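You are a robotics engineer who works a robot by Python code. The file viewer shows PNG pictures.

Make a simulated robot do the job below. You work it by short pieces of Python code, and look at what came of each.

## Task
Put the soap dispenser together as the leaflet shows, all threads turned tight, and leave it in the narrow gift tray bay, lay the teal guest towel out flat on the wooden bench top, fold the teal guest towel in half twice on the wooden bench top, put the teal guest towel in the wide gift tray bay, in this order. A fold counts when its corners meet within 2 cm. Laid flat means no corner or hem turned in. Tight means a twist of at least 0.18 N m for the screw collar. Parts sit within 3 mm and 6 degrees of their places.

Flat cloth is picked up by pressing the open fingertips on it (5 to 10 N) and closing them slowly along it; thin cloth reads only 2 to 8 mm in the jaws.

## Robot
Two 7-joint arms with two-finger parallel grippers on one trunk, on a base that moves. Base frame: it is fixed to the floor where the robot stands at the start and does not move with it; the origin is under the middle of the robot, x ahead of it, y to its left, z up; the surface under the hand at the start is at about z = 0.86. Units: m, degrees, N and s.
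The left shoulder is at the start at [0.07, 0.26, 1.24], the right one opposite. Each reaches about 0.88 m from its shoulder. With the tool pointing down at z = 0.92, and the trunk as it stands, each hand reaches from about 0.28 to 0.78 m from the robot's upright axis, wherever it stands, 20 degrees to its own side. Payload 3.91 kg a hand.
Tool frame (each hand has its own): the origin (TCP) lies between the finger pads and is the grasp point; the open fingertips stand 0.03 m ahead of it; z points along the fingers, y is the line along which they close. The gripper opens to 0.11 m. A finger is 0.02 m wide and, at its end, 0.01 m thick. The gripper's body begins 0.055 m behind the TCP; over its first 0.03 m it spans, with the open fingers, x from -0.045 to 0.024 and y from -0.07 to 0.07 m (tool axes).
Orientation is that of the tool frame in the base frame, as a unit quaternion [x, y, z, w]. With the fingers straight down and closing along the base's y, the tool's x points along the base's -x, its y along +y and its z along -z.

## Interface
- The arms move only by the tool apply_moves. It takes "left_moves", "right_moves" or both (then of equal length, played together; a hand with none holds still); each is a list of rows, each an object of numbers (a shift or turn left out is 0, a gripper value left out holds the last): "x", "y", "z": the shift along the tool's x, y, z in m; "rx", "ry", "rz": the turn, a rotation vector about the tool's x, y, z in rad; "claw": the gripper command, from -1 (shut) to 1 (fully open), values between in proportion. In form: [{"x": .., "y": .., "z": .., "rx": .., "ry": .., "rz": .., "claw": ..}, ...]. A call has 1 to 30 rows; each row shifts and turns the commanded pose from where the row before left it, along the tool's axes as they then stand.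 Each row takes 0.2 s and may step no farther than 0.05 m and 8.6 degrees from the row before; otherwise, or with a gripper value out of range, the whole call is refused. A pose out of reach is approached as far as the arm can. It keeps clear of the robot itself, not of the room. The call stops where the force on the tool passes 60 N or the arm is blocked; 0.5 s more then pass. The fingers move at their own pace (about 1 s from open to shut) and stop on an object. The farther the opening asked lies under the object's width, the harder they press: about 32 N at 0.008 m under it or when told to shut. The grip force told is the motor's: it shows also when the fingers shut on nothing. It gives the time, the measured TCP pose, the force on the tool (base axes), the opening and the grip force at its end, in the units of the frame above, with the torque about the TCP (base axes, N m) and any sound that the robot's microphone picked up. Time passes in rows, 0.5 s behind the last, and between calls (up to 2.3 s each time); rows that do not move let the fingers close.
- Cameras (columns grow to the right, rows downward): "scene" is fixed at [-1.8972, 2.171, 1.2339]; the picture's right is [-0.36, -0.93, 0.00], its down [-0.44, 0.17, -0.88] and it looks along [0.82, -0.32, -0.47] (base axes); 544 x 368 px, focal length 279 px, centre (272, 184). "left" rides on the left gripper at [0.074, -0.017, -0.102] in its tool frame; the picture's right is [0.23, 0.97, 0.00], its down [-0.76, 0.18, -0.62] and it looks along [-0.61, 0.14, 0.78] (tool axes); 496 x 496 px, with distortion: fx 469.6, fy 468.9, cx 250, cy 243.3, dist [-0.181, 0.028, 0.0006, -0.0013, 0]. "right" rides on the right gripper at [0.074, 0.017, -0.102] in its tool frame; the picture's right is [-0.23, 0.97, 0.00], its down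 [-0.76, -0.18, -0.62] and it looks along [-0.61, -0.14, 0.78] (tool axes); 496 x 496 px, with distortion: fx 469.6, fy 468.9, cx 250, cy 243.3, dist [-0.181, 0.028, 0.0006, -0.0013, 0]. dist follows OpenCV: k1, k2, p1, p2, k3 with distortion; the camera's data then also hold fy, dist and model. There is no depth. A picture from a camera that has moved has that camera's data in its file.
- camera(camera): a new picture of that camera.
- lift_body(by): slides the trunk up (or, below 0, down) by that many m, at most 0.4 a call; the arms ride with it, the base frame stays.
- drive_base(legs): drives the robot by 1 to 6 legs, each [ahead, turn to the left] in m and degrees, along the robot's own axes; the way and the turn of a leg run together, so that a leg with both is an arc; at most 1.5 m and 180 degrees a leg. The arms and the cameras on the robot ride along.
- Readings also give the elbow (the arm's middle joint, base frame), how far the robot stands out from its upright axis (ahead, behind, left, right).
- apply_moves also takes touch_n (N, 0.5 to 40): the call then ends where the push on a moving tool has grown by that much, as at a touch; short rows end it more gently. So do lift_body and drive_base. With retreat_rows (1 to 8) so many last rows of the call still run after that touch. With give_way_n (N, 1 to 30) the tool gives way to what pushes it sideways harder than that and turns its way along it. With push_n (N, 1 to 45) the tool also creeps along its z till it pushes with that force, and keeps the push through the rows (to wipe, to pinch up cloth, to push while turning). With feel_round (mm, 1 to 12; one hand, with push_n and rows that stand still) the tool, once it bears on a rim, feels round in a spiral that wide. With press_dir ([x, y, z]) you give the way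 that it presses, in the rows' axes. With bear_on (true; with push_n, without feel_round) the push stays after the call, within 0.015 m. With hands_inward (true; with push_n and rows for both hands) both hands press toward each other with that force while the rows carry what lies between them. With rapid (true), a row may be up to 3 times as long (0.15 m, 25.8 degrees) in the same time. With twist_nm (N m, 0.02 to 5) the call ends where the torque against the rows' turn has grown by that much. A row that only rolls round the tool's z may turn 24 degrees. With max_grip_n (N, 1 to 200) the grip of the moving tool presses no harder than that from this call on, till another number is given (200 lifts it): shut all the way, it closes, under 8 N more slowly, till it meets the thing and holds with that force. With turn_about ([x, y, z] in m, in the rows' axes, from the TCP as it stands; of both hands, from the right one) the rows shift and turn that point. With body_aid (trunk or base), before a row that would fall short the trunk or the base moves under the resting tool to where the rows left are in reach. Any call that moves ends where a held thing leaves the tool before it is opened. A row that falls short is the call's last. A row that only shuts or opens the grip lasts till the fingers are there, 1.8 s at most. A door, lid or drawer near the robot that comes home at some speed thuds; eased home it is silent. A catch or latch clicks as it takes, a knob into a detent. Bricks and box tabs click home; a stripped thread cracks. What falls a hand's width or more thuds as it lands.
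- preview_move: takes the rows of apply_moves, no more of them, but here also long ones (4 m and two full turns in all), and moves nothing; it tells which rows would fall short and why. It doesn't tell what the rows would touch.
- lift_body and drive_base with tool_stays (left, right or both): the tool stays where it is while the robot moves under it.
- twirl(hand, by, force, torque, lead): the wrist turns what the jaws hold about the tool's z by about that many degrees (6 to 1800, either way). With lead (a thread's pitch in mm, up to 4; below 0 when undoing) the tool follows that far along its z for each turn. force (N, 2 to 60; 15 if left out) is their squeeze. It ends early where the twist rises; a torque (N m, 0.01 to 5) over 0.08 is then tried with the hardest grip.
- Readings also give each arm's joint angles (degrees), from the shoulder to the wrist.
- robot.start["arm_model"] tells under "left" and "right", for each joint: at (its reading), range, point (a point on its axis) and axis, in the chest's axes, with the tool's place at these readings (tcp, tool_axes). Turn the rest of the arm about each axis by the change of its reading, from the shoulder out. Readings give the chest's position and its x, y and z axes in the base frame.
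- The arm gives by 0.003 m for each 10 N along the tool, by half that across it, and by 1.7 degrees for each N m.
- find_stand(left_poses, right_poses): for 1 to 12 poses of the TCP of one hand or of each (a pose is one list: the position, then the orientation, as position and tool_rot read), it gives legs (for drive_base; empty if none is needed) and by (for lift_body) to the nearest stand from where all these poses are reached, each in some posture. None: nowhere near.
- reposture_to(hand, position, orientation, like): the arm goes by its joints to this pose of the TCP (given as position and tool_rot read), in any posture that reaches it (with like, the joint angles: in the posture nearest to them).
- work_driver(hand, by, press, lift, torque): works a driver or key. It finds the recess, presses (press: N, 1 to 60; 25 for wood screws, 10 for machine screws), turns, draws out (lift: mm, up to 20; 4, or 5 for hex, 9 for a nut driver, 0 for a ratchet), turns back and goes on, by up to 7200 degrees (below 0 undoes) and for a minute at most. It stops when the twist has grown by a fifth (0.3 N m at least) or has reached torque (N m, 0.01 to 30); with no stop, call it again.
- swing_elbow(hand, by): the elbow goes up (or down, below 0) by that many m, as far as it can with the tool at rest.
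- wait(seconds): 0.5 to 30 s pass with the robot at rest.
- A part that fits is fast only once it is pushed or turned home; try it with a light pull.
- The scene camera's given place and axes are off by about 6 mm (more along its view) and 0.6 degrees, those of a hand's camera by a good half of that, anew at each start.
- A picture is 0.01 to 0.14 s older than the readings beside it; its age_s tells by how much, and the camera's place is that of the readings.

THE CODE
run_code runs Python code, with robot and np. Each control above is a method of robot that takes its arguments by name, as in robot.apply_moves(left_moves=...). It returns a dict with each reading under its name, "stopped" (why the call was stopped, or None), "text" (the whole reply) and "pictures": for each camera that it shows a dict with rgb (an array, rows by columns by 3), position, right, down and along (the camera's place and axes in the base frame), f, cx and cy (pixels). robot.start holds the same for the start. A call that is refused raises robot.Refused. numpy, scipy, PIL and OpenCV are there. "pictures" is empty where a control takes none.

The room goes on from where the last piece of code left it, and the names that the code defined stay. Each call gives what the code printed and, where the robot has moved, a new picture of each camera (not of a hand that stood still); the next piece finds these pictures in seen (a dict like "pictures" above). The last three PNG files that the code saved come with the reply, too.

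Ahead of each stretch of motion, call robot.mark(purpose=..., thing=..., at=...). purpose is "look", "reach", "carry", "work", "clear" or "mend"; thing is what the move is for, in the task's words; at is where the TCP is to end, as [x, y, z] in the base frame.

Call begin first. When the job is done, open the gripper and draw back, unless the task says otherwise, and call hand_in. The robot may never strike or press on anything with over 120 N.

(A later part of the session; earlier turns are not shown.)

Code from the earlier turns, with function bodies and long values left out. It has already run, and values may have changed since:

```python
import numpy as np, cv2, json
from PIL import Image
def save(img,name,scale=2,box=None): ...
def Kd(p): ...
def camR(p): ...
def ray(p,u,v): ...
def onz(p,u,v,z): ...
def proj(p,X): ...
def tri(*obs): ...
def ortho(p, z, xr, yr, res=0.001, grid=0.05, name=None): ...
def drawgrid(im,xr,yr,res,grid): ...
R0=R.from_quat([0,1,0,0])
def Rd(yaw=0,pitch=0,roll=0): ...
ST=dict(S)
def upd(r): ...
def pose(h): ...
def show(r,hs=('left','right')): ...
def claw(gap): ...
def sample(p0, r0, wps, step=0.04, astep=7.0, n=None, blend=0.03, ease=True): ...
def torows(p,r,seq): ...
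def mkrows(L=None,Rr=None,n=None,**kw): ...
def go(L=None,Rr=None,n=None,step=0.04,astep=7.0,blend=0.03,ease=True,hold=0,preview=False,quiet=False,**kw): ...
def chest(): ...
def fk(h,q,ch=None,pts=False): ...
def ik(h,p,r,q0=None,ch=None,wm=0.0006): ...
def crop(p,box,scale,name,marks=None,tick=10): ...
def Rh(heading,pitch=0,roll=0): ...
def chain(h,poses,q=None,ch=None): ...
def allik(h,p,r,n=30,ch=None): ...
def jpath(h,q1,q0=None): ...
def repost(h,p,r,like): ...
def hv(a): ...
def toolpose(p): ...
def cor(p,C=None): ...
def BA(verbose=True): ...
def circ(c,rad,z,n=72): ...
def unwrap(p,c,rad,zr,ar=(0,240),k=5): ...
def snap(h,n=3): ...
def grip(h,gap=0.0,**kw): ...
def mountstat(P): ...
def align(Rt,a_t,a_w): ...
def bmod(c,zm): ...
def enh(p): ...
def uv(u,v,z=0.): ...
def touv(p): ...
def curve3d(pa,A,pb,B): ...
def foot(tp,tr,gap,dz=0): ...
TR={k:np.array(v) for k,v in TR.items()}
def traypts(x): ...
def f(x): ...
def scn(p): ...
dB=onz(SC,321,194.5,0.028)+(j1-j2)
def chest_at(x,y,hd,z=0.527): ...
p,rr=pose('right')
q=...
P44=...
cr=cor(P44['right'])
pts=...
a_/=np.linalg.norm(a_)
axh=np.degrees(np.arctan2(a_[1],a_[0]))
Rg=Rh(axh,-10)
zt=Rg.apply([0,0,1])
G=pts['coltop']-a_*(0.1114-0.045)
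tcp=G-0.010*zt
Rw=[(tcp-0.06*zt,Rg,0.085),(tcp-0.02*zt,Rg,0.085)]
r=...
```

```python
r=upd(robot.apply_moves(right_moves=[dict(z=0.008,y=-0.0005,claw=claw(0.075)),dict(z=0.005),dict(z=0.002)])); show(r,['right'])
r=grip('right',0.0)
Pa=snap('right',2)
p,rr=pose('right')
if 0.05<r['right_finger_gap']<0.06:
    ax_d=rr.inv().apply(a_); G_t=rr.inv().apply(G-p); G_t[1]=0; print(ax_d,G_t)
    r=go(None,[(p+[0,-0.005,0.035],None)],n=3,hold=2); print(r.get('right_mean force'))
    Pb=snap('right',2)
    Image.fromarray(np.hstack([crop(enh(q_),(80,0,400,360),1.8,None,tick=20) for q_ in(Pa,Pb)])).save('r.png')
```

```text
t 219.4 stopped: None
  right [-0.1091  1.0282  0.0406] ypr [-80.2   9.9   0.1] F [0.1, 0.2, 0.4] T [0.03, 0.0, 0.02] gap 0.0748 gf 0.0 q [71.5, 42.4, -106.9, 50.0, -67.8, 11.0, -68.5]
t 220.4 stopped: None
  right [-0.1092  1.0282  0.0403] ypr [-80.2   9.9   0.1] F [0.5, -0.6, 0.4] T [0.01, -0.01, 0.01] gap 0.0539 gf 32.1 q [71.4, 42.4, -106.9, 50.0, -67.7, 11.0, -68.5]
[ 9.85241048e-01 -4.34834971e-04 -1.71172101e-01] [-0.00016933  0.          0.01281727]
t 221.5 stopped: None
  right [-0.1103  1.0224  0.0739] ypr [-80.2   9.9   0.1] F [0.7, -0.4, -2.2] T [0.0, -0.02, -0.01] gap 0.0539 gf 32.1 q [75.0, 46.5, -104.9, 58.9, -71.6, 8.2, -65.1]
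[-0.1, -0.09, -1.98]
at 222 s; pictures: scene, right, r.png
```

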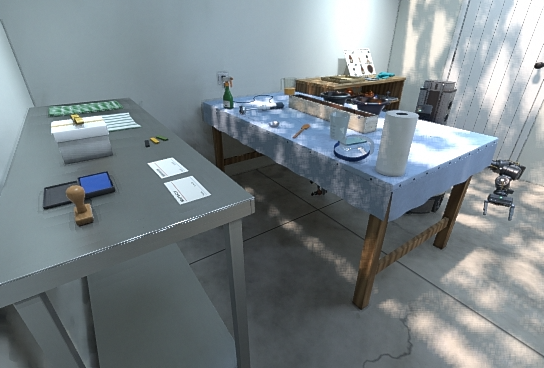

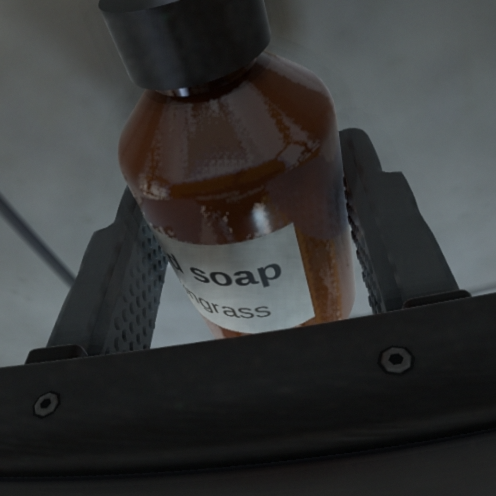

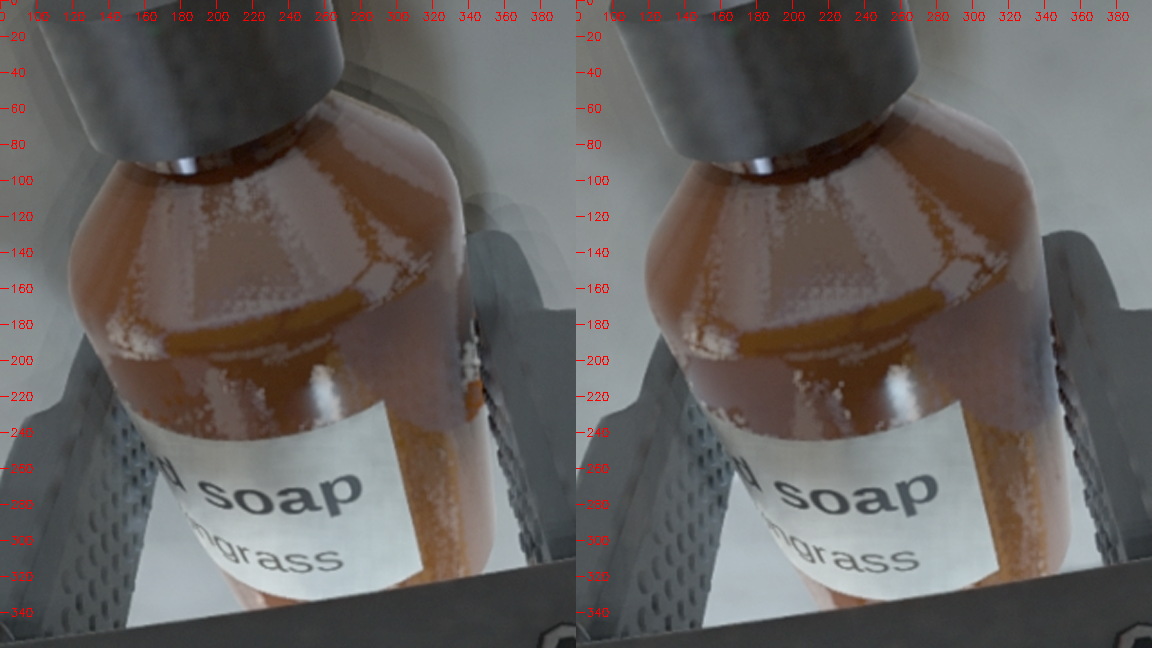

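```python
def rel(x,y,z):
    bx,by,bh=ST['robot x, y, heading']; return np.array([bx,by,0])+x*hv(bh)+y*hv(bh+90)+[0,0,z]
bh=ST['robot x, y, heading'][2]
Rup=align(Rh(bh+50,80),ax_d,np.array([0,0,1.]))
p,rr=pose('right')
Rw=[(p+[-0.10,-0.04,0.09],Rh(115,22)),(rel(0.52,-0.04,0.28),Rup)]
q=ST['right_joint angles']
for pp,s,_ in sample(p,rr,Rw)[1::3]:
    q,e,a=ik('right',pp,s,q); J=fk('right',q,None,True)[2]; print(np.round(pp,2),q,e,'elbow',touv(J[3]),'j5',touv(J[4]))
r=go(None,Rw,preview=True)
if 'every row' in r['text']:
    robot.mark(purpose='mend',thing='soap dispenser',at=Rw[-1][0].tolist())
    r=go(None,Rw,step=0.035); print(touv(np.array(r['right_elbow'])),r['stands out'])
    if not r['stopped']:
        r=upd(robot.drive_base(legs=[[-0.49,0]])); show(r); print(r['robot x, y, heading'],touv(np.array(r['right_elbow'])),touv(np.array(r['right_position'])),touv(np.array(r['left_position'])))
```

```text
[-0.14  1.01  0.1 ] [  80.   54. -108.   82.  -63.   -1.  -55.] 0.0 elbow [0.212  0.831  0.4717] j5 [0.1135 1.0156 0.3665]
[-0.2   0.99  0.15] [ 78.  62. -98. 108. -59. -22. -51.] 0.0 elbow [0.2477 0.7936 0.477 ] j5 [0.0835 0.9455 0.408 ]
[-0.28  0.96  0.19] [ 66.  62. -84. 121. -50. -35. -60.] 0.0 elbow [0.2489 0.7827 0.4435] j5 [0.0505 0.901  0.4051]
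[-0.38  0.93  0.22] [ 49.  57. -67. 127. -34. -42. -83.] 0.0 elbow [0.2321 0.7737 0.3821] j5 [0.0197 0.8724 0.3801]
[-0.47  0.89  0.25] [  38.   47.  -61.  126.  -14.  -38. -112.] 0.0 elbow [0.1887 0.7697 0.3142] j5 [-0.0279  0.857   0.3317]
[-0.55  0.87  0.28] [  41.   38.  -70.  121.    2.  -29. -128.] 0.0 elbow [0.1368 0.796  0.2923] j5 [-0.0888  0.8579  0.302 ]
17 rows: every row is in reach
t 225.4 stopped: None
  right [-0.5481  0.8682  0.2756] ypr [-18.7 -80.    0.1] F [0.8, -0.7, -1.9] T [-0.02, -0.04, -0.04] gap 0.0539 gf 31.9 q [52.6, 39.6, -88.5, 119.7, 14.5, -28.3, -125.7]
[0.1412 0.828  0.3391] [0.569, 0.284, 0.709, 0.543]
t 228.3 stopped: None
  left [-0.9264 -0.0298  0.3211] ypr [-48.7 -45.1   0.1] F [0.2, 0.1, -0.3] T [0.0, -0.01, 0.02] gap 0.1101 gf 0.0 q [112.7, 122.1, -99.5, 128.1, -62.6, -21.6, -72.1]
  right [-0.3701  0.4045  0.2753] ypr [-19.  -79.7  -0.1] F [-0.6, 0.5, -2.3] T [-0.01, 0.0, 0.02] gap 0.0539 gf 31.8 q [52.6, 39.6, -88.5, 119.8, 14.4, -28.4, -125.6]
[-0.2172, -0.097, 111.1] [0.2023 0.3352 0.3398] [-0.2612  0.482   0.2753] [-0.9061  0.1952  0.3211]
at 228 s; pictures: scene, right, left
```

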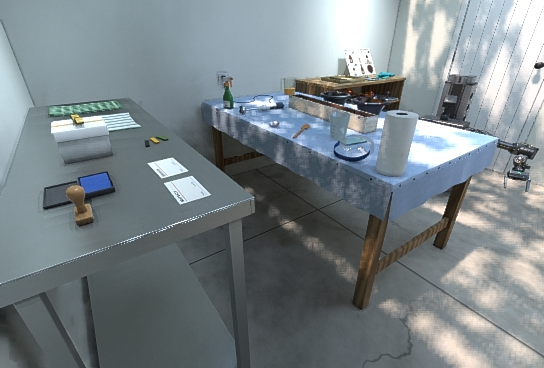

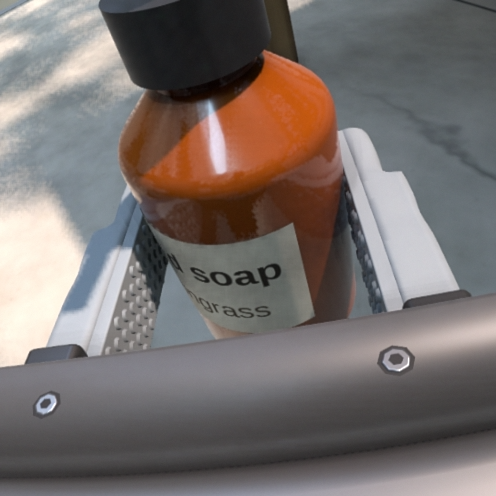

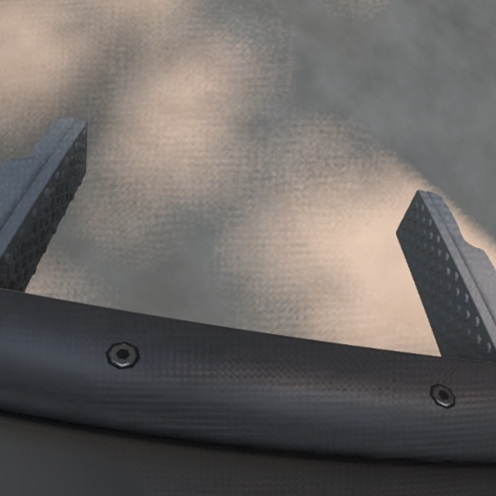

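```python
robot.mark(purpose='mend',thing='soap dispenser',at=[0.60,0.07,1.0])
r=upd(robot.lift_body(by=0.38))
if not r['stopped']: r=upd(robot.lift_body(by=0.335))
print(r['stopped'],r['chest position'],r['right_position'])
if not r['stopped']:
    r=upd(robot.drive_base(legs=[[0,-95.5],[0.31,0]])); show(r); b=r['robot x, y, heading']; print(b,touv(np.array([b[0],b[1],0])),touv(np.array(r['right_elbow'])),touv(np.array(r['right_position'])),touv(np.array(r['left_position'])))
```

```text
None [-0.2179, -0.0936, 1.2384] [-0.3718, 0.4044, 0.9886]
t 244.7 stopped: None
  left [0.2524 0.6714 1.0361] ypr [-1.468e+02 -4.510e+01 -1.000e-01] F [-0.6, -0.5, 0.3] T [0.01, 0.0, 0.01] gap 0.1101 gf 0.1 q [112.2, 121.9, -98.8, 128.1, -62.9, -21.3, -71.7]
  right [0.603  0.0575 0.9896] ypr [-117.3  -79.8   -0.2] F [-0.3, 0.6, -3.1] T [-0.03, 0.01, 0.0] gap 0.0539 gf 32.0 q [53.0, 39.7, -88.5, 120.1, 14.2, -28.6, -125.3]
[0.0915, -0.022, 13.0] [ 0.0835 -0.0435  0.    ] [ 0.3903 -0.531   1.0522] [ 0.599  -0.0901  0.9896] [0.4073 0.5904 1.0361]
at 245 s; pictures: scene, right, left
```

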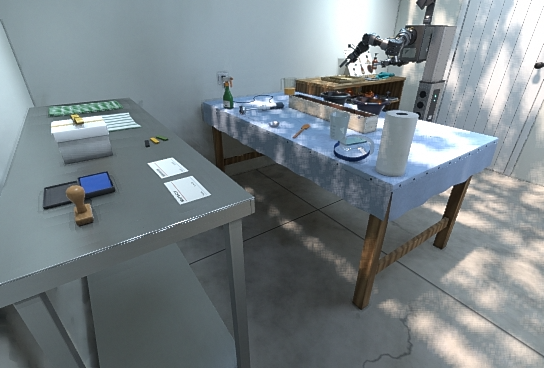

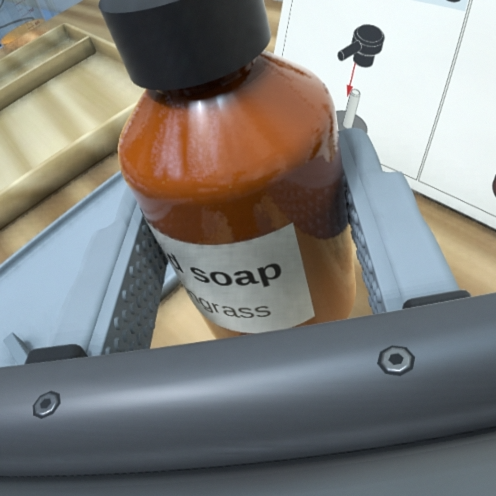

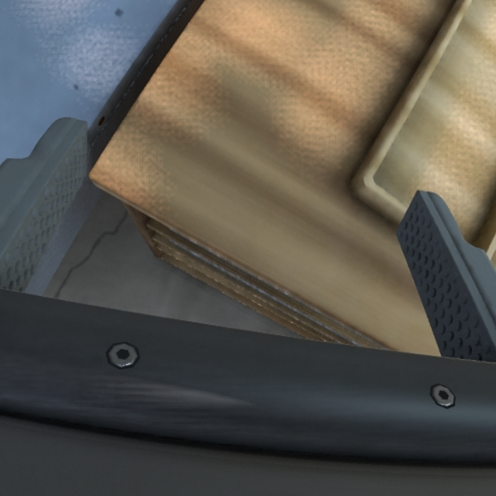

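```python
P46={h:snap(h,3) for h in('left','right')}
cl=cor(P46['left']);cr=cor(P46['right'])
print('bench corner',touv(onz(cl,90,177,0.862)),'front edge',touv(onz(cl,380,345,0.862)),'tray nl',onz(cl,365,180,0.8886),TR['nl'])
tp,tr=toolpose(P46['right']); Gw=tp+tr.apply(G_t); aw=tr.apply(ax_d); print(Gw,aw)
crop(enh(P46['right']),(60,0,420,350),2.6,'r.png',proj(cr,np.vstack([circ(Gw,0.016,Gw[2]+0.0664),circ(Gw,0.016,Gw[2]+0.0494),circ(Gw,0.0277,Gw[2]+0.027)])),tick=20)
Image.fromarray(unwrap(cr,Gw,0.028,(Gw[2]-0.04,Gw[2]+0.02),(150,310),6)).save('u.png')
```

```text
bench corner [0.419  0.6843 0.862 ] front edge [0.4141 0.4607 0.862 ] tray nl [0.3568062  0.63477709 0.8886    ] [0.36   0.633  0.8886]
[0.60797615 0.06794845 0.98762841] [0.00420336 0.00550483 0.99997601]
at 245 s; pictures: r.png, u.png
```

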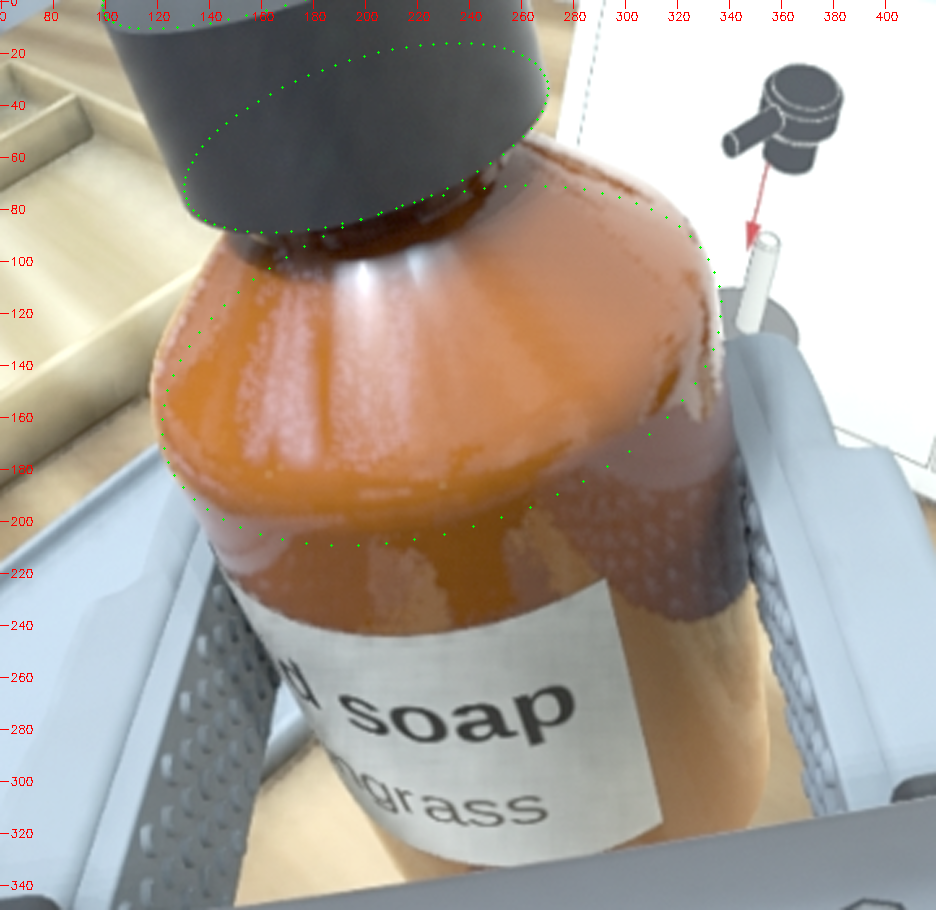

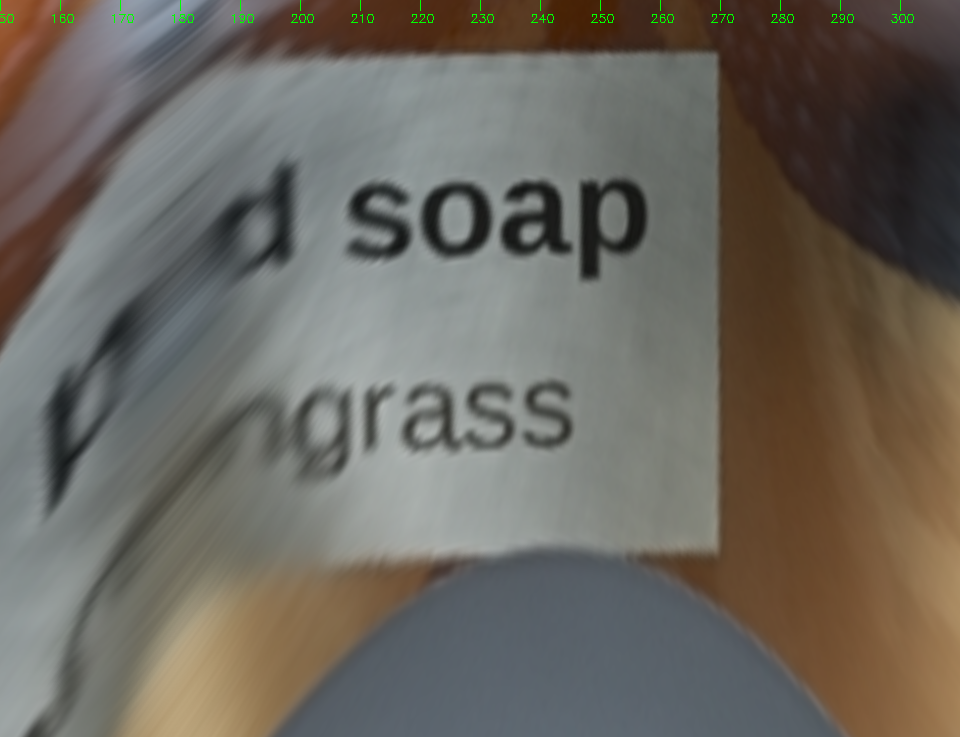

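```python
Ht=Gw+aw*(0.0664+0.0365); print(Ht)
Lw=[([0.42,0.48,1.09],Rh(5,25),0.06),([0.57,0.20,1.16],Rh(25,5),0.04),(Ht+[0,0,0.05],Rh(45,0),0.04)]
r=go(Lw,preview=True)
if 'every row' in r['text']:
    robot.mark(purpose='mend',thing='soap dispenser head',at=(Ht+[0,0,0.0145]).tolist())
    r=go(Lw); print(r['left_elbow'])
    P47={h:snap(h,3) for h in('left',)}
    crop(enh(P47['left']),(170,40,340,240),5,'l.png',proj(cor(P47['left']),np.vstack([circ(Ht,0.0095,Ht[2],36),circ(Gw,0.016,Gw[2]+0.0664),[Ht+0.031*hv(a)-[0,0,0.005] for a in range(180,270,10)]])))
```

```text
[0.60840868 0.06851489 1.09052595]
20 rows: every row is in reach
t 249.4 stopped: None
  left [0.6076 0.0639 1.1393] ypr [-135.1   -0.2   -0.2] F [0.2, 0.6, -0.5] T [-0.02, -0.01, 0.01] gap 0.0403 gf 0.0 q [122.6, -8.5, -111.5, 75.9, -72.5, 37.5, 26.0]
[0.4273, 0.2327, 1.427]
at 249 s; pictures: scene, left, l.png
```

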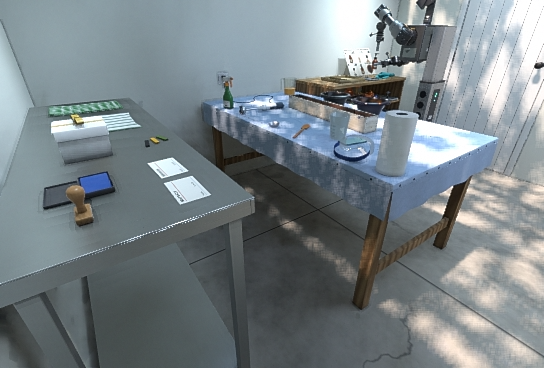

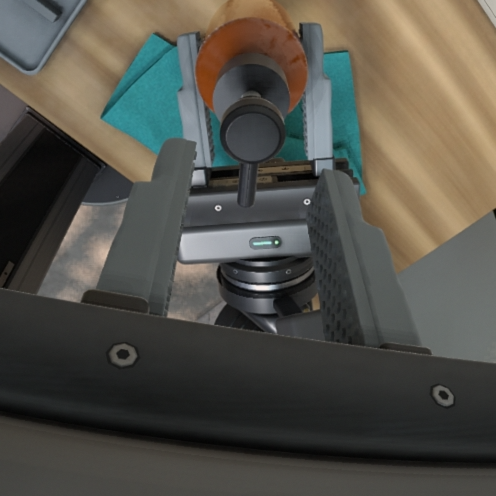

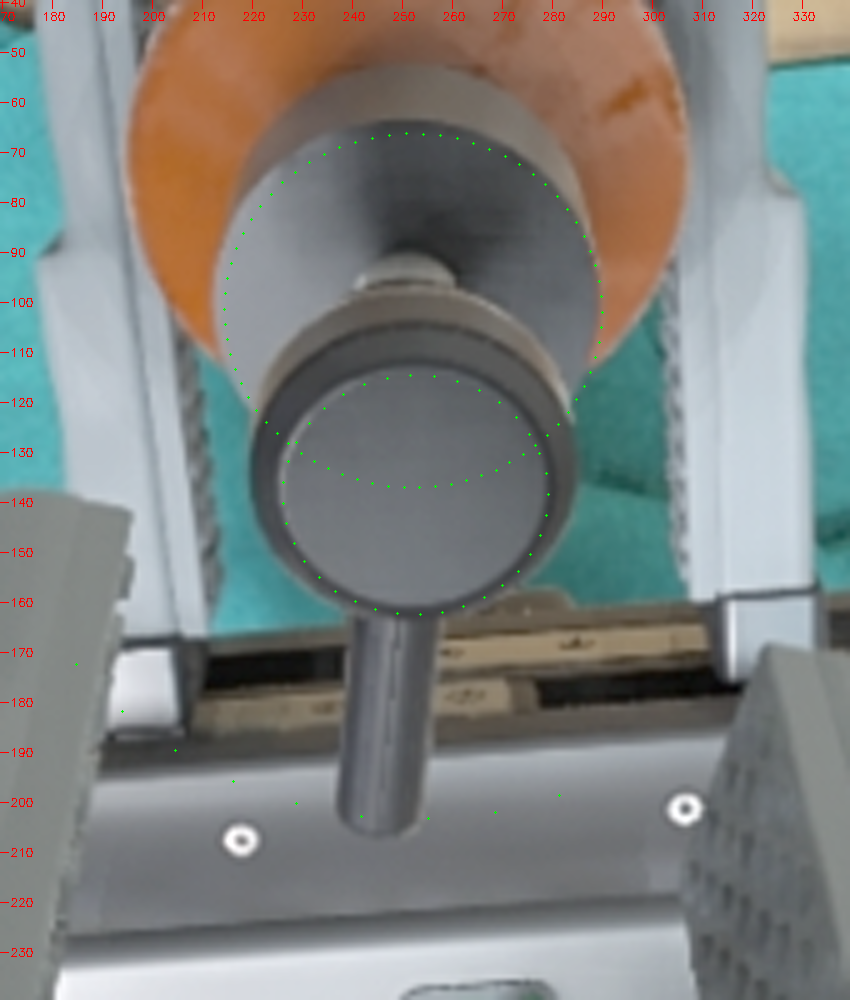

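```python
tp,tr=toolpose(P47['left']); cl=cor(P47['left'])
q=onz(cl,252,137,Ht[2]);q2=onz(cl,245,202,Ht[2]-0.005);d=q2-q;sp=np.degrees(np.arctan2(d[1],d[0]))%360; ct=tr.inv().apply(q-tp);print(sp,ct)
dz=ct[2]-0.0145
r=upd(robot.apply_moves(left_moves=[dict(x=float(ct[0]),y=float(ct[1]),z=dz*0.45),dict(z=dz*0.4),dict(z=dz*0.15)])); show(r,['left'])
P48={h:snap(h,2) for h in('left',)}
tp,tr=toolpose(P48['left'])
crop(enh(P48['left']),(170,100,340,300),4.5,'l.png',proj(cor(P48['left']),np.vstack([circ(tp,0.0095,Ht[2],36),[[tp[0],tp[1],Ht[2]]]])))
```

```text
232.81448573410825 [ 0.00519673 -0.00136433  0.04869304]
t 250.4 stopped: None
  left [0.6083 0.0708 1.1076] ypr [-135.1   -0.2   -0.2] F [0.3, 0.2, -0.2] T [-0.01, 0.0, 0.01] gap 0.0403 gf 0.1 q [119.1, -7.3, -112.0, 78.1, -70.9, 33.3, 27.3]
at 250 s; pictures: scene, left, l.png
```

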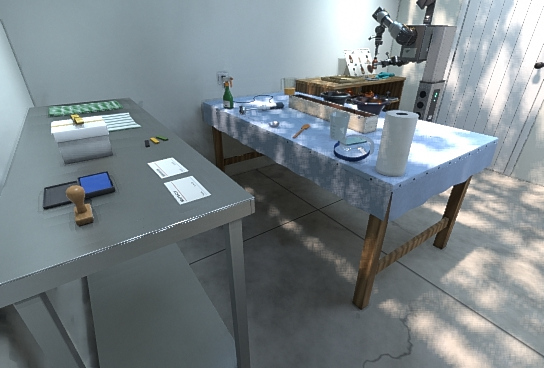

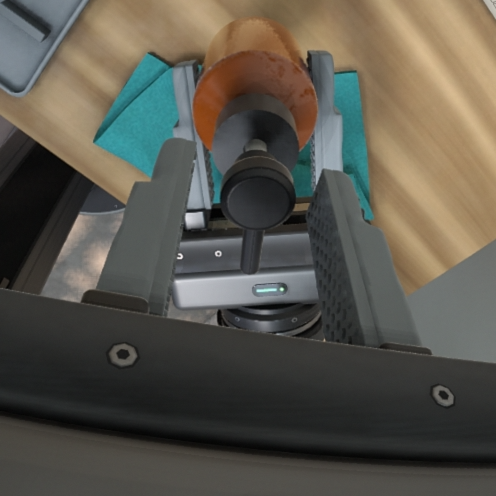

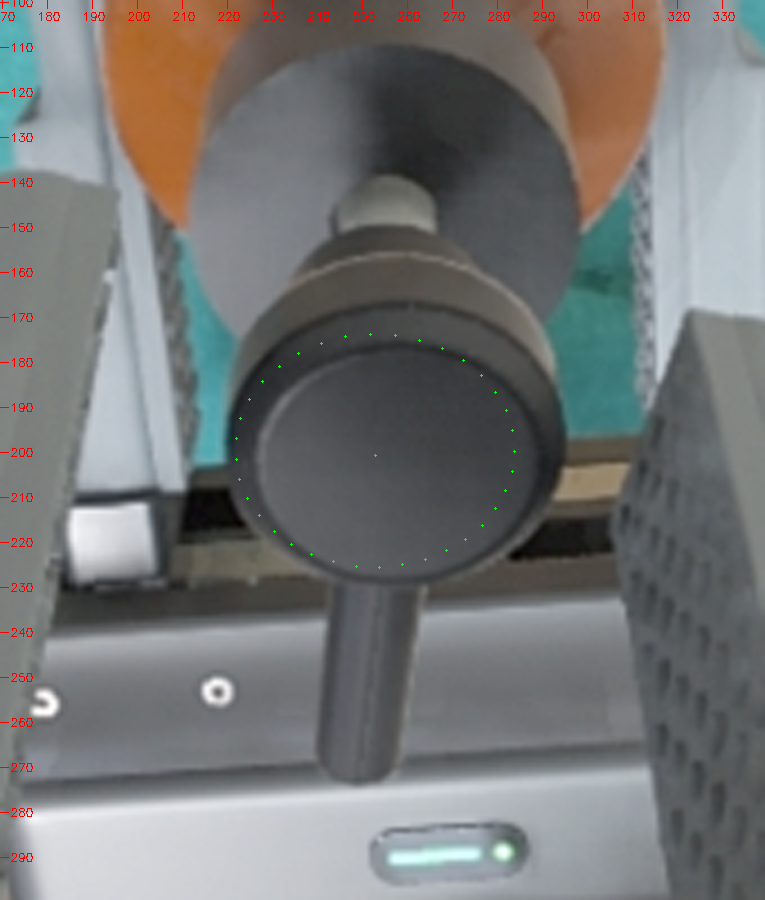

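```python
r=upd(robot.apply_moves(left_moves=[dict(y=0.0013,claw=claw(0.03))]))
r=grip('left',0.0); show(r,['right'])
rows=[dict(rz=float(np.radians(a))) for a in (4,7,7,7,7,4.3)]
r=upd(robot.apply_moves(left_moves=rows,twist_nm=0.15)); show(r)
P49={h:snap(h,3) for h in('left','right')}
tp,tr=toolpose(P49['left'])
crop(enh(P49['left']),(170,100,340,300),4.5,'l.png',proj(cor(P49['left']),np.vstack([circ(tp,0.0095,Ht[2],36),[[tp[0],tp[1],Ht[2]]]])))
tp2,tr2=toolpose(P49['right']); Gw=tp2+tr2.apply(G_t)
Image.fromarray(unwrap(cor(P49['right']),Gw,0.028,(Gw[2]-0.04,Gw[2]+0.02),(150,310),6)).save('u.png')
```

```text
t 251.8 stopped: None
  left [0.6097 0.0694 1.1068] ypr [-135.1   -0.2   -0.2] F [0.4, 0.2, 0.8] T [-0.03, -0.07, -0.03] gap 0.0226 gf 32.0 q [119.0, -7.6, -112.0, 77.7, -70.9, 33.4, 27.2]
t 251.8 stopped: None
  right [0.6022 0.0565 0.9907] ypr [-116.8  -79.8    0.2] F [-0.5, 0.4, -2.6] T [-0.04, 0.02, 0.0] gap 0.0539 gf 32.0 q [52.9, 39.7, -88.4, 120.1, 14.0, -28.7, -125.3]
t 253.4 stopped: None
  left [0.6087 0.0688 1.107 ] ypr [-1.716e+02  1.000e-01 -1.000e-01] F [-1.3, 0.4, 0.9] T [0.0, 0.03, 0.03] gap 0.0226 gf 32.5 q [122.5, -8.5, -118.5, 79.8, -62.3, 37.4, -5.2]
  right [0.6024 0.0566 0.9907] ypr [-117.7  -79.9   -0.5] F [0.9, -0.2, -2.1] T [-0.05, 0.06, -0.01] gap 0.0539 gf 31.9 q [52.8, 39.7, -88.4, 119.9, 14.1, -28.6, -125.3]
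at 253 s; pictures: scene, left, l.png, u.png
```

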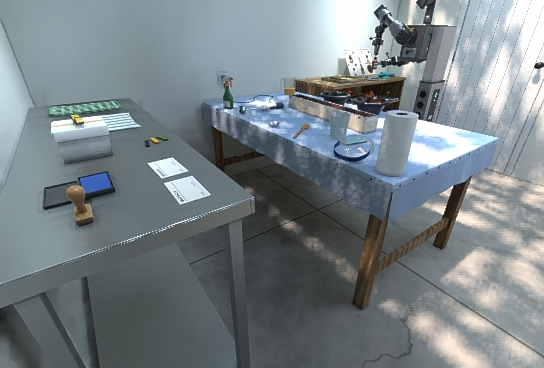

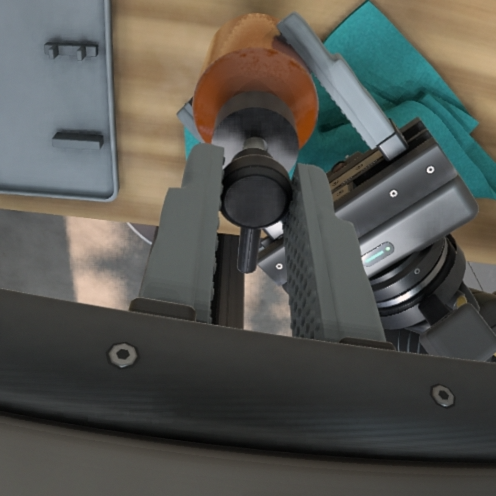

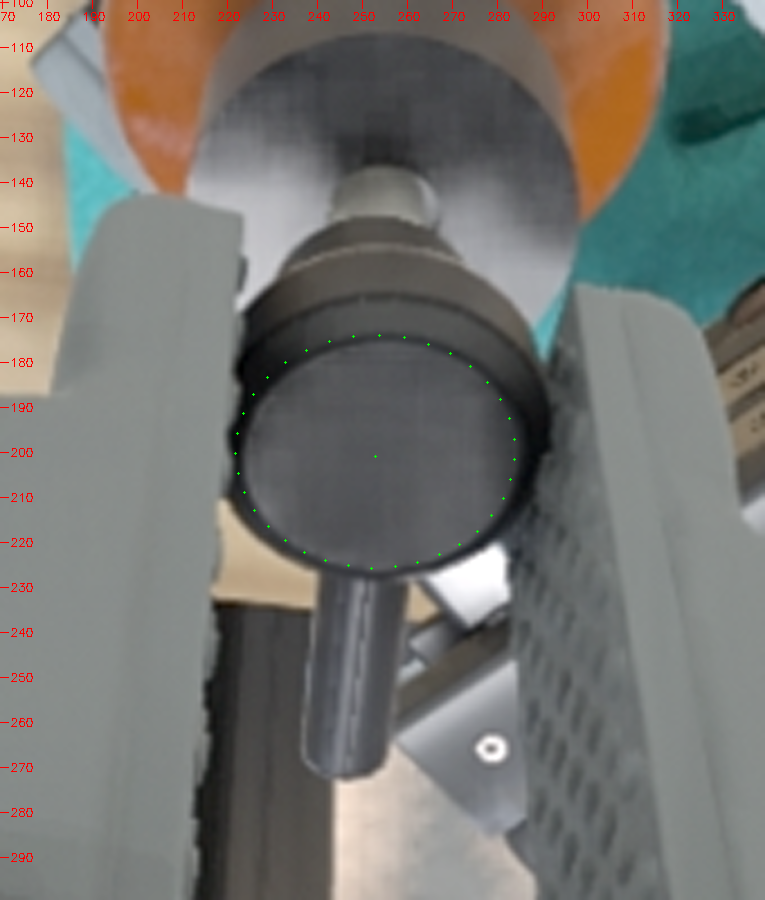

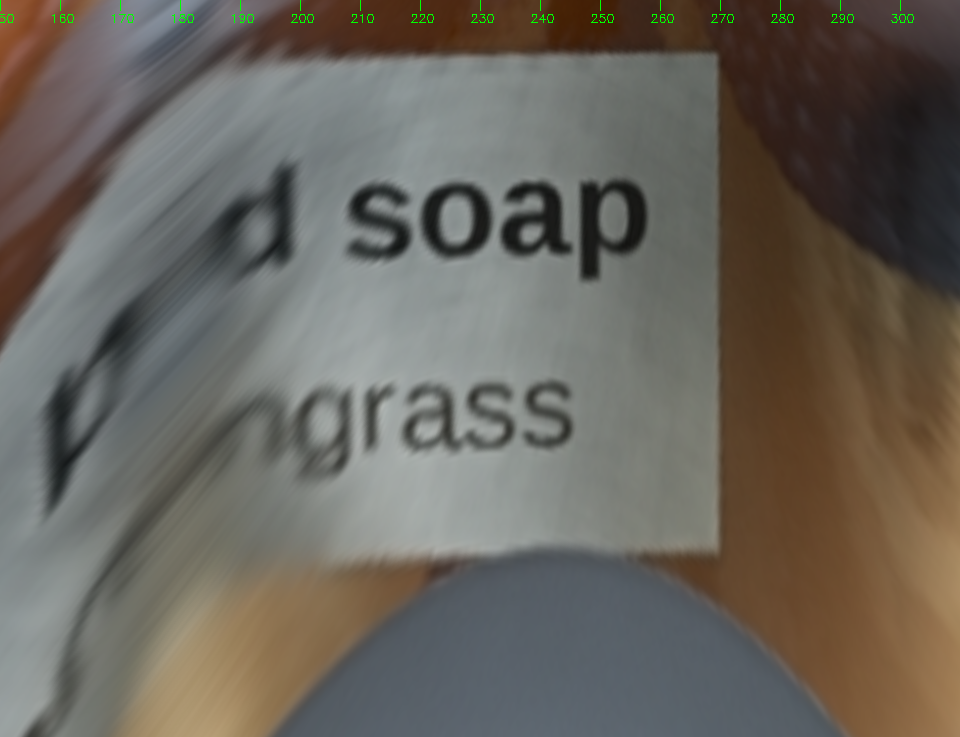

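```python
cl=cor(P49['left']);q=onz(cl,253,200.5,Ht[2]);q2=onz(cl,246,267,Ht[2]-0.005);d=q2-q;print('spout',np.degrees(np.arctan2(d[1],d[0]))%360)
r=upd(robot.apply_moves(left_moves=[dict(z=-0.0015)]*2+[dict(z=0.0)]*2)); print('pull',r.get('left_mean force'),r.get('right_mean force'),r.get('heard'))
robot.mark(purpose='mend',thing='screw collar',at=[0.608,0.068,1.068])
r=upd(robot.apply_moves(left_moves=[dict(z=0.003),dict(claw=claw(0.046))]))
r=upd(robot.apply_moves(left_moves=[dict(z=0.016),dict(z=0.016),dict(z=0.007)])); show(r,['left'])
P50={h:snap(h,2) for h in('left',)}
tp,tr=toolpose(P50['left']);print(tp)
crop(enh(P50['left']),(170,60,340,330),3.6,'l.png',proj(cor(P50['left']),np.vstack([circ(tp,0.016,Gw[2]+0.0664,48),circ(tp,0.016,Gw[2]+0.0494,48)])))
```

```text
spout 197.05038213262182
pull [-1.27, -0.14, -4.15] [1.25, -0.05, 2.7] None
t 256.1 stopped: None
  left [0.6093 0.0715 1.0671] ypr [-1.715e+02  2.000e-01 -1.000e-01] F [0.0, -0.5, -0.2] T [-0.03, -0.01, 0.0] gap 0.0465 gf 0.0 q [118.2, -8.4, -119.2, 81.1, -60.9, 32.6, -3.8]
[0.60862891 0.07077607 1.06561989]
at 256 s; pictures: scene, left, l.png
```

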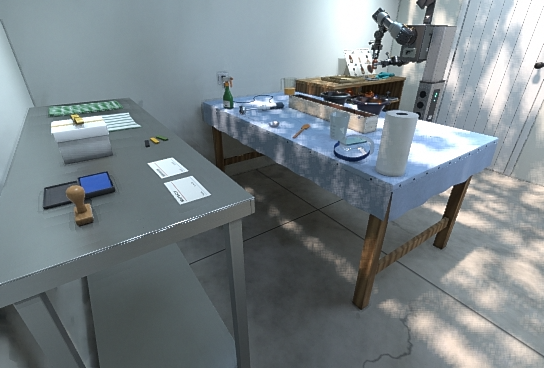

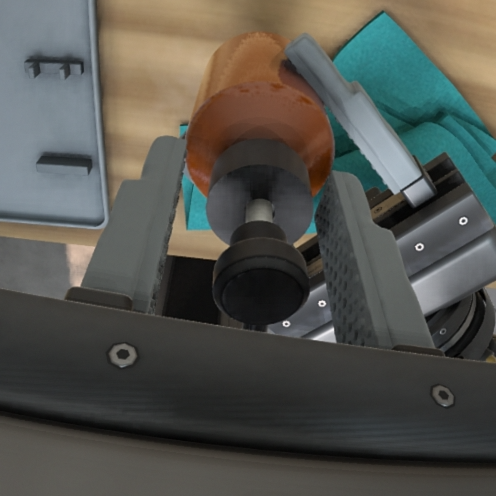

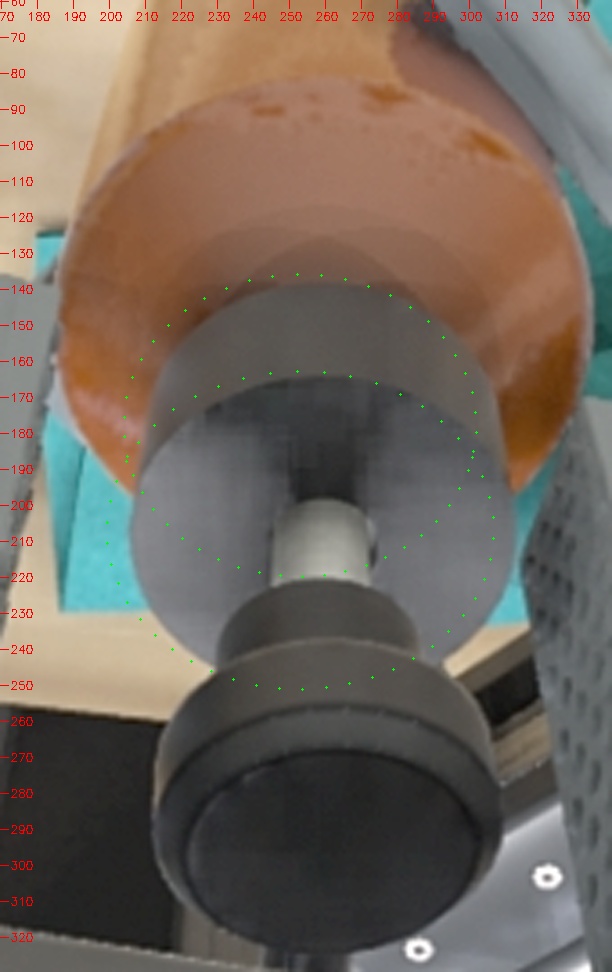

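```python
r=upd(robot.apply_moves(left_moves=[dict(y=0.0018,z=-0.0007,claw=claw(0.038))]))
r=grip('left',0.0); show(r,['right'])
t0=r['left_torque'][2]; y0=(pose('left')[1]*R0.inv()).as_euler('ZYX',degrees=True)[0]
for i in range(8):
    r=upd(robot.apply_moves(left_moves=[dict(rz=float(np.radians(0.6))),dict(x=0.0)],twist_nm=0.25))
    print(i,r['left_torque'],r['right_torque'],r['left_ft_force'],round((pose('left')[1]*R0.inv()).as_euler('ZYX',degrees=True)[0]-y0,2),r['stopped'],r.get('heard'))
    if r['left_torque'][2]>0.22 or r['stopped']: break
```

```text
t 257.6 stopped: None
  left [0.6102 0.0696 1.0679] ypr [-1.715e+02 -0.000e+00 -1.000e-01] F [-0.9, 0.7, 0.8] T [0.1, 0.09, 0.01] gap 0.0311 gf 31.7 q [118.3, -8.7, -119.1, 80.8, -61.0, 32.7, -3.8]
t 257.6 stopped: None
  right [0.6029 0.0564 0.9897] ypr [-117.5  -79.8   -0.4] F [0.2, -1.0, -3.0] T [0.01, 0.03, 0.0] gap 0.0539 gf 32.2 q [52.7, 39.7, -88.4, 120.0, 14.3, -28.5, -125.4]
0 [0.0, 0.03, 0.05] [0.04, 0.14, -0.04] [-1.6, 1.1, -0.6] -0.58 None None
1 [-0.07, 0.01, 0.02] [0.12, 0.09, -0.08] [-1.3, 1.0, 0.9] -0.92 None None
2 [0.06, 0.1, 0.03] [0.17, 0.02, -0.04] [-1.1, 3.5, -0.2] -1.61 None None
3 [0.0, 0.08, 0.02] [0.15, 0.1, -0.08] [-1.4, 2.2, 0.0] -2.18 None None
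4 [0.04, -0.05, 0.02] [0.12, 0.16, -0.06] [-0.5, 1.4, -0.6] -2.64 None None
5 [-0.02, 0.03, 0.04] [0.12, 0.08, -0.05] [-1.8, 2.3, -0.1] -3.22 None None
6 [0.05, 0.08, -0.01] [0.2, 0.06, -0.08] [-1.8, 3.5, 0.3] -4.13 None None
7 [0.03, 0.09, 0.03] [0.16, 0.07, -0.04] [-1.5, 2.7, -0.5] -4.71 None None
at 262 s; pictures: scene, left
```

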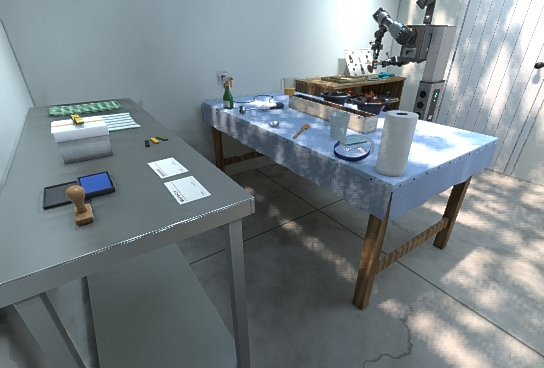

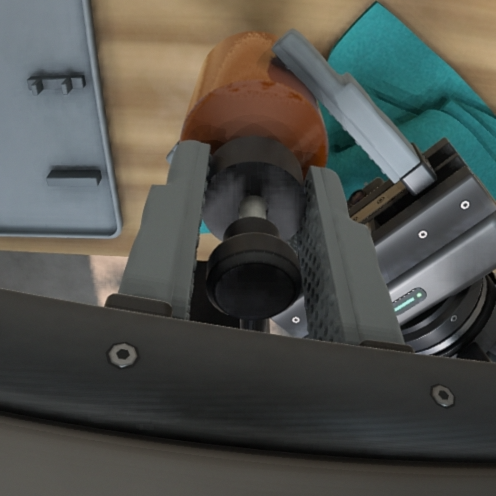

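```python
rows=[dict(rz=float(np.radians(2.5)))]*30
r=upd(robot.apply_moves(left_moves=rows,twist_nm=0.12)); show(r); print(round((pose('left')[1]*R0.inv()).as_euler('ZYX',degrees=True)[0]-y0,2),r.get('heard'))
P51={h:snap(h,2) for h in('left','right')}
tp2,tr2=toolpose(P51['right']); Gw=tp2+tr2.apply(G_t)
Image.fromarray(unwrap(cor(P51['right']),Gw,0.028,(Gw[2]-0.04,Gw[2]+0.02),(150,310),4)).save('u.png')
```

```text
t 263.3 stopped: stopped in row 5 (left hand): the torque grew by the amount asked; the commanded pose is now the measured one
  left [0.6102 0.0684 1.0677] ypr [ 1.743e+02  0.000e+00 -1.000e-01] F [-0.6, 0.8, 1.2] T [0.03, -0.04, -0.11] gap 0.0311 gf 32.1 q [119.5, -9.2, -121.2, 81.3, -58.1, 33.9, -16.6]
  right [0.6039 0.0565 0.9892] ypr [-118.9  -79.8   -1.9] F [0.2, -0.4, -2.7] T [-0.04, 0.01, 0.07] gap 0.0539 gf 32.2 q [52.6, 39.7, -88.3, 119.9, 14.3, -28.4, -125.2]
345.78 None
at 263 s; pictures: scene, left, u.png
```

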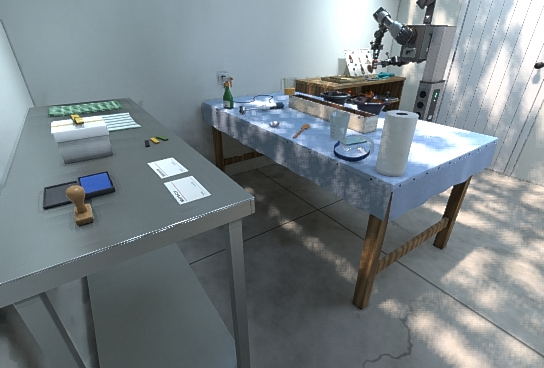

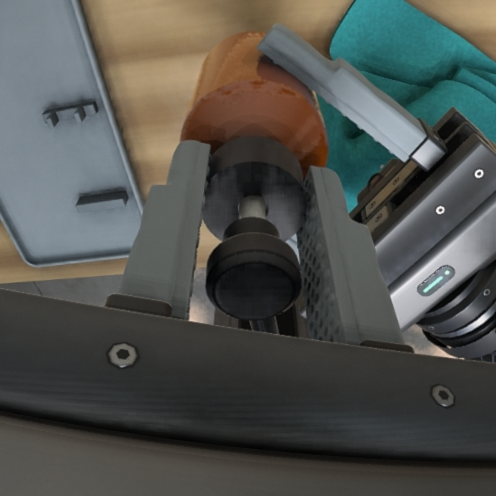

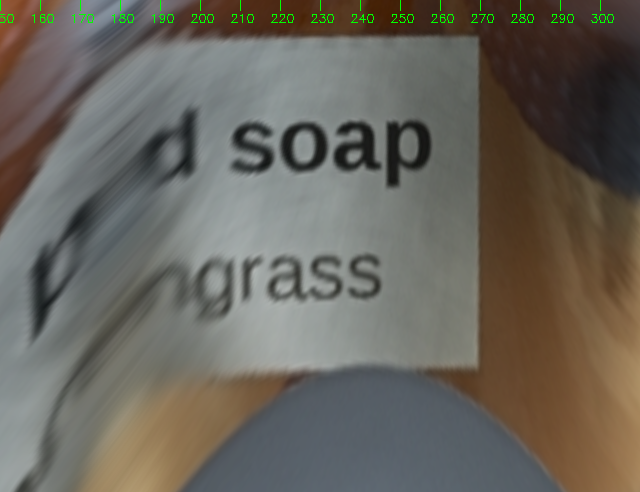

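```python
def yawl(): return (pose('left')[1]*R0.inv()).as_euler('ZYX',degrees=True)[0]%360
stp=1.2
for i in range(12):
    r=upd(robot.apply_moves(left_moves=[dict(rz=float(np.radians(stp))),dict(x=0.0)]))
    tq=(r['left_torque'][2]-r['right_torque'][2])/2
    print(i,r['left_torque'],r['right_torque'],r['left_ft_force'],round(yawl(),2),r['stopped'],r.get('heard'))
    if r['left_torque'][2]>0.25 or r['stopped']: break
    if r['left_torque'][2]>0.12: stp=0.8
```

```text
0 [0.0, -0.05, 0.14] [-0.04, -0.02, -0.14] [0.0, -0.5, 1.6] 173.81 None None
1 [-0.08, -0.06, 0.21] [-0.04, -0.01, -0.17] [1.4, -1.0, 0.8] 172.89 None None
2 [-0.01, -0.03, 0.23] [-0.1, -0.07, -0.22] [1.4, -1.0, 0.4] 172.43 None None
3 [-0.03, -0.07, 0.27] [-0.12, -0.06, -0.26] [2.0, -1.2, 0.9] 171.51 None None
at 265 s; pictures: scene
```

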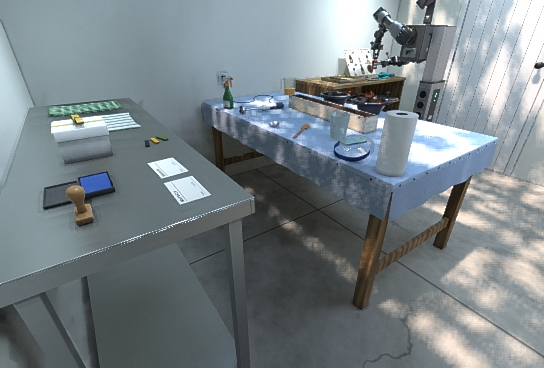

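```python
r=upd(robot.apply_moves(left_moves=[dict(rz=float(np.radians(0.7))),dict(x=0.0)])); print(r['left_torque'],r['right_torque'],round(yawl(),2),r.get('heard'))
p,rr=pose('right')
Rw=[(p-0.06*hv(63)+[0,0,0.012],None,0.09),([0.535,-0.11,1.09],Rh(60,72),0.11)]
r=go(None,Rw,preview=True)
robot.mark(purpose='clear',thing='soap dispenser bottle',at=Rw[-1][0])
r=grip('right',0.09); show(r,['left'])
r=go(None,Rw); print(r['left_ft_force'])
P52={h:snap(h,3) for h in('left','right')}
crop(enh(P52['right']),(0,0,496,360),2.3,'r.png',tick=20)
crop(enh(P52['left']),(0,0,496,360),2.3,'l.png',tick=20)
```

```text
[0.06, -0.11, 0.31] [-0.2, -0.08, -0.26] 170.94 None
7 rows: right hand would fall short: row 6, 7 (row 6: joint 4 at its end (1 is at the shoulder); short by 0.031 m and 2.0 degrees; the last pose is in reach with the trunk moved by 0.1 m; with body_aid the robot looks for a place from which the rows are in reach)
t 266.8 stopped: None
  right [0.602  0.0568 0.9905] ypr [-1.171e+02 -7.990e+01  1.000e-01] F [-0.3, 0.3, 0.0] T [0.03, 0.01, 0.0] gap 0.09 gf 0.1 q [52.6, 39.7, -88.3, 120.0, 14.4, -28.7, -125.6]
t 266.8 stopped: None
  left [0.6102 0.0692 1.0676] ypr [ 1.704e+02 -2.000e-01  1.000e-01] F [0.1, 0.2, -0.6] T [0.02, -0.01, 0.02] gap 0.0311 gf 32.3 q [119.6, -9.0, -121.6, 81.9, -57.1, 33.7, -19.8]
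t 268.5 stopped: None
  right [ 0.5493 -0.0708  1.0593] ypr [-119.9  -74.7   -0.7] F [0.4, -0.6, 0.0] T [0.0, 0.0, -0.01] gap 0.1099 gf 0.1 q [53.6, 63.7, -80.8, 143.8, 1.4, -33.9, -113.9]
[0.6, 0.8, -0.5]
at 269 s; pictures: scene, right, r.png, l.png
```

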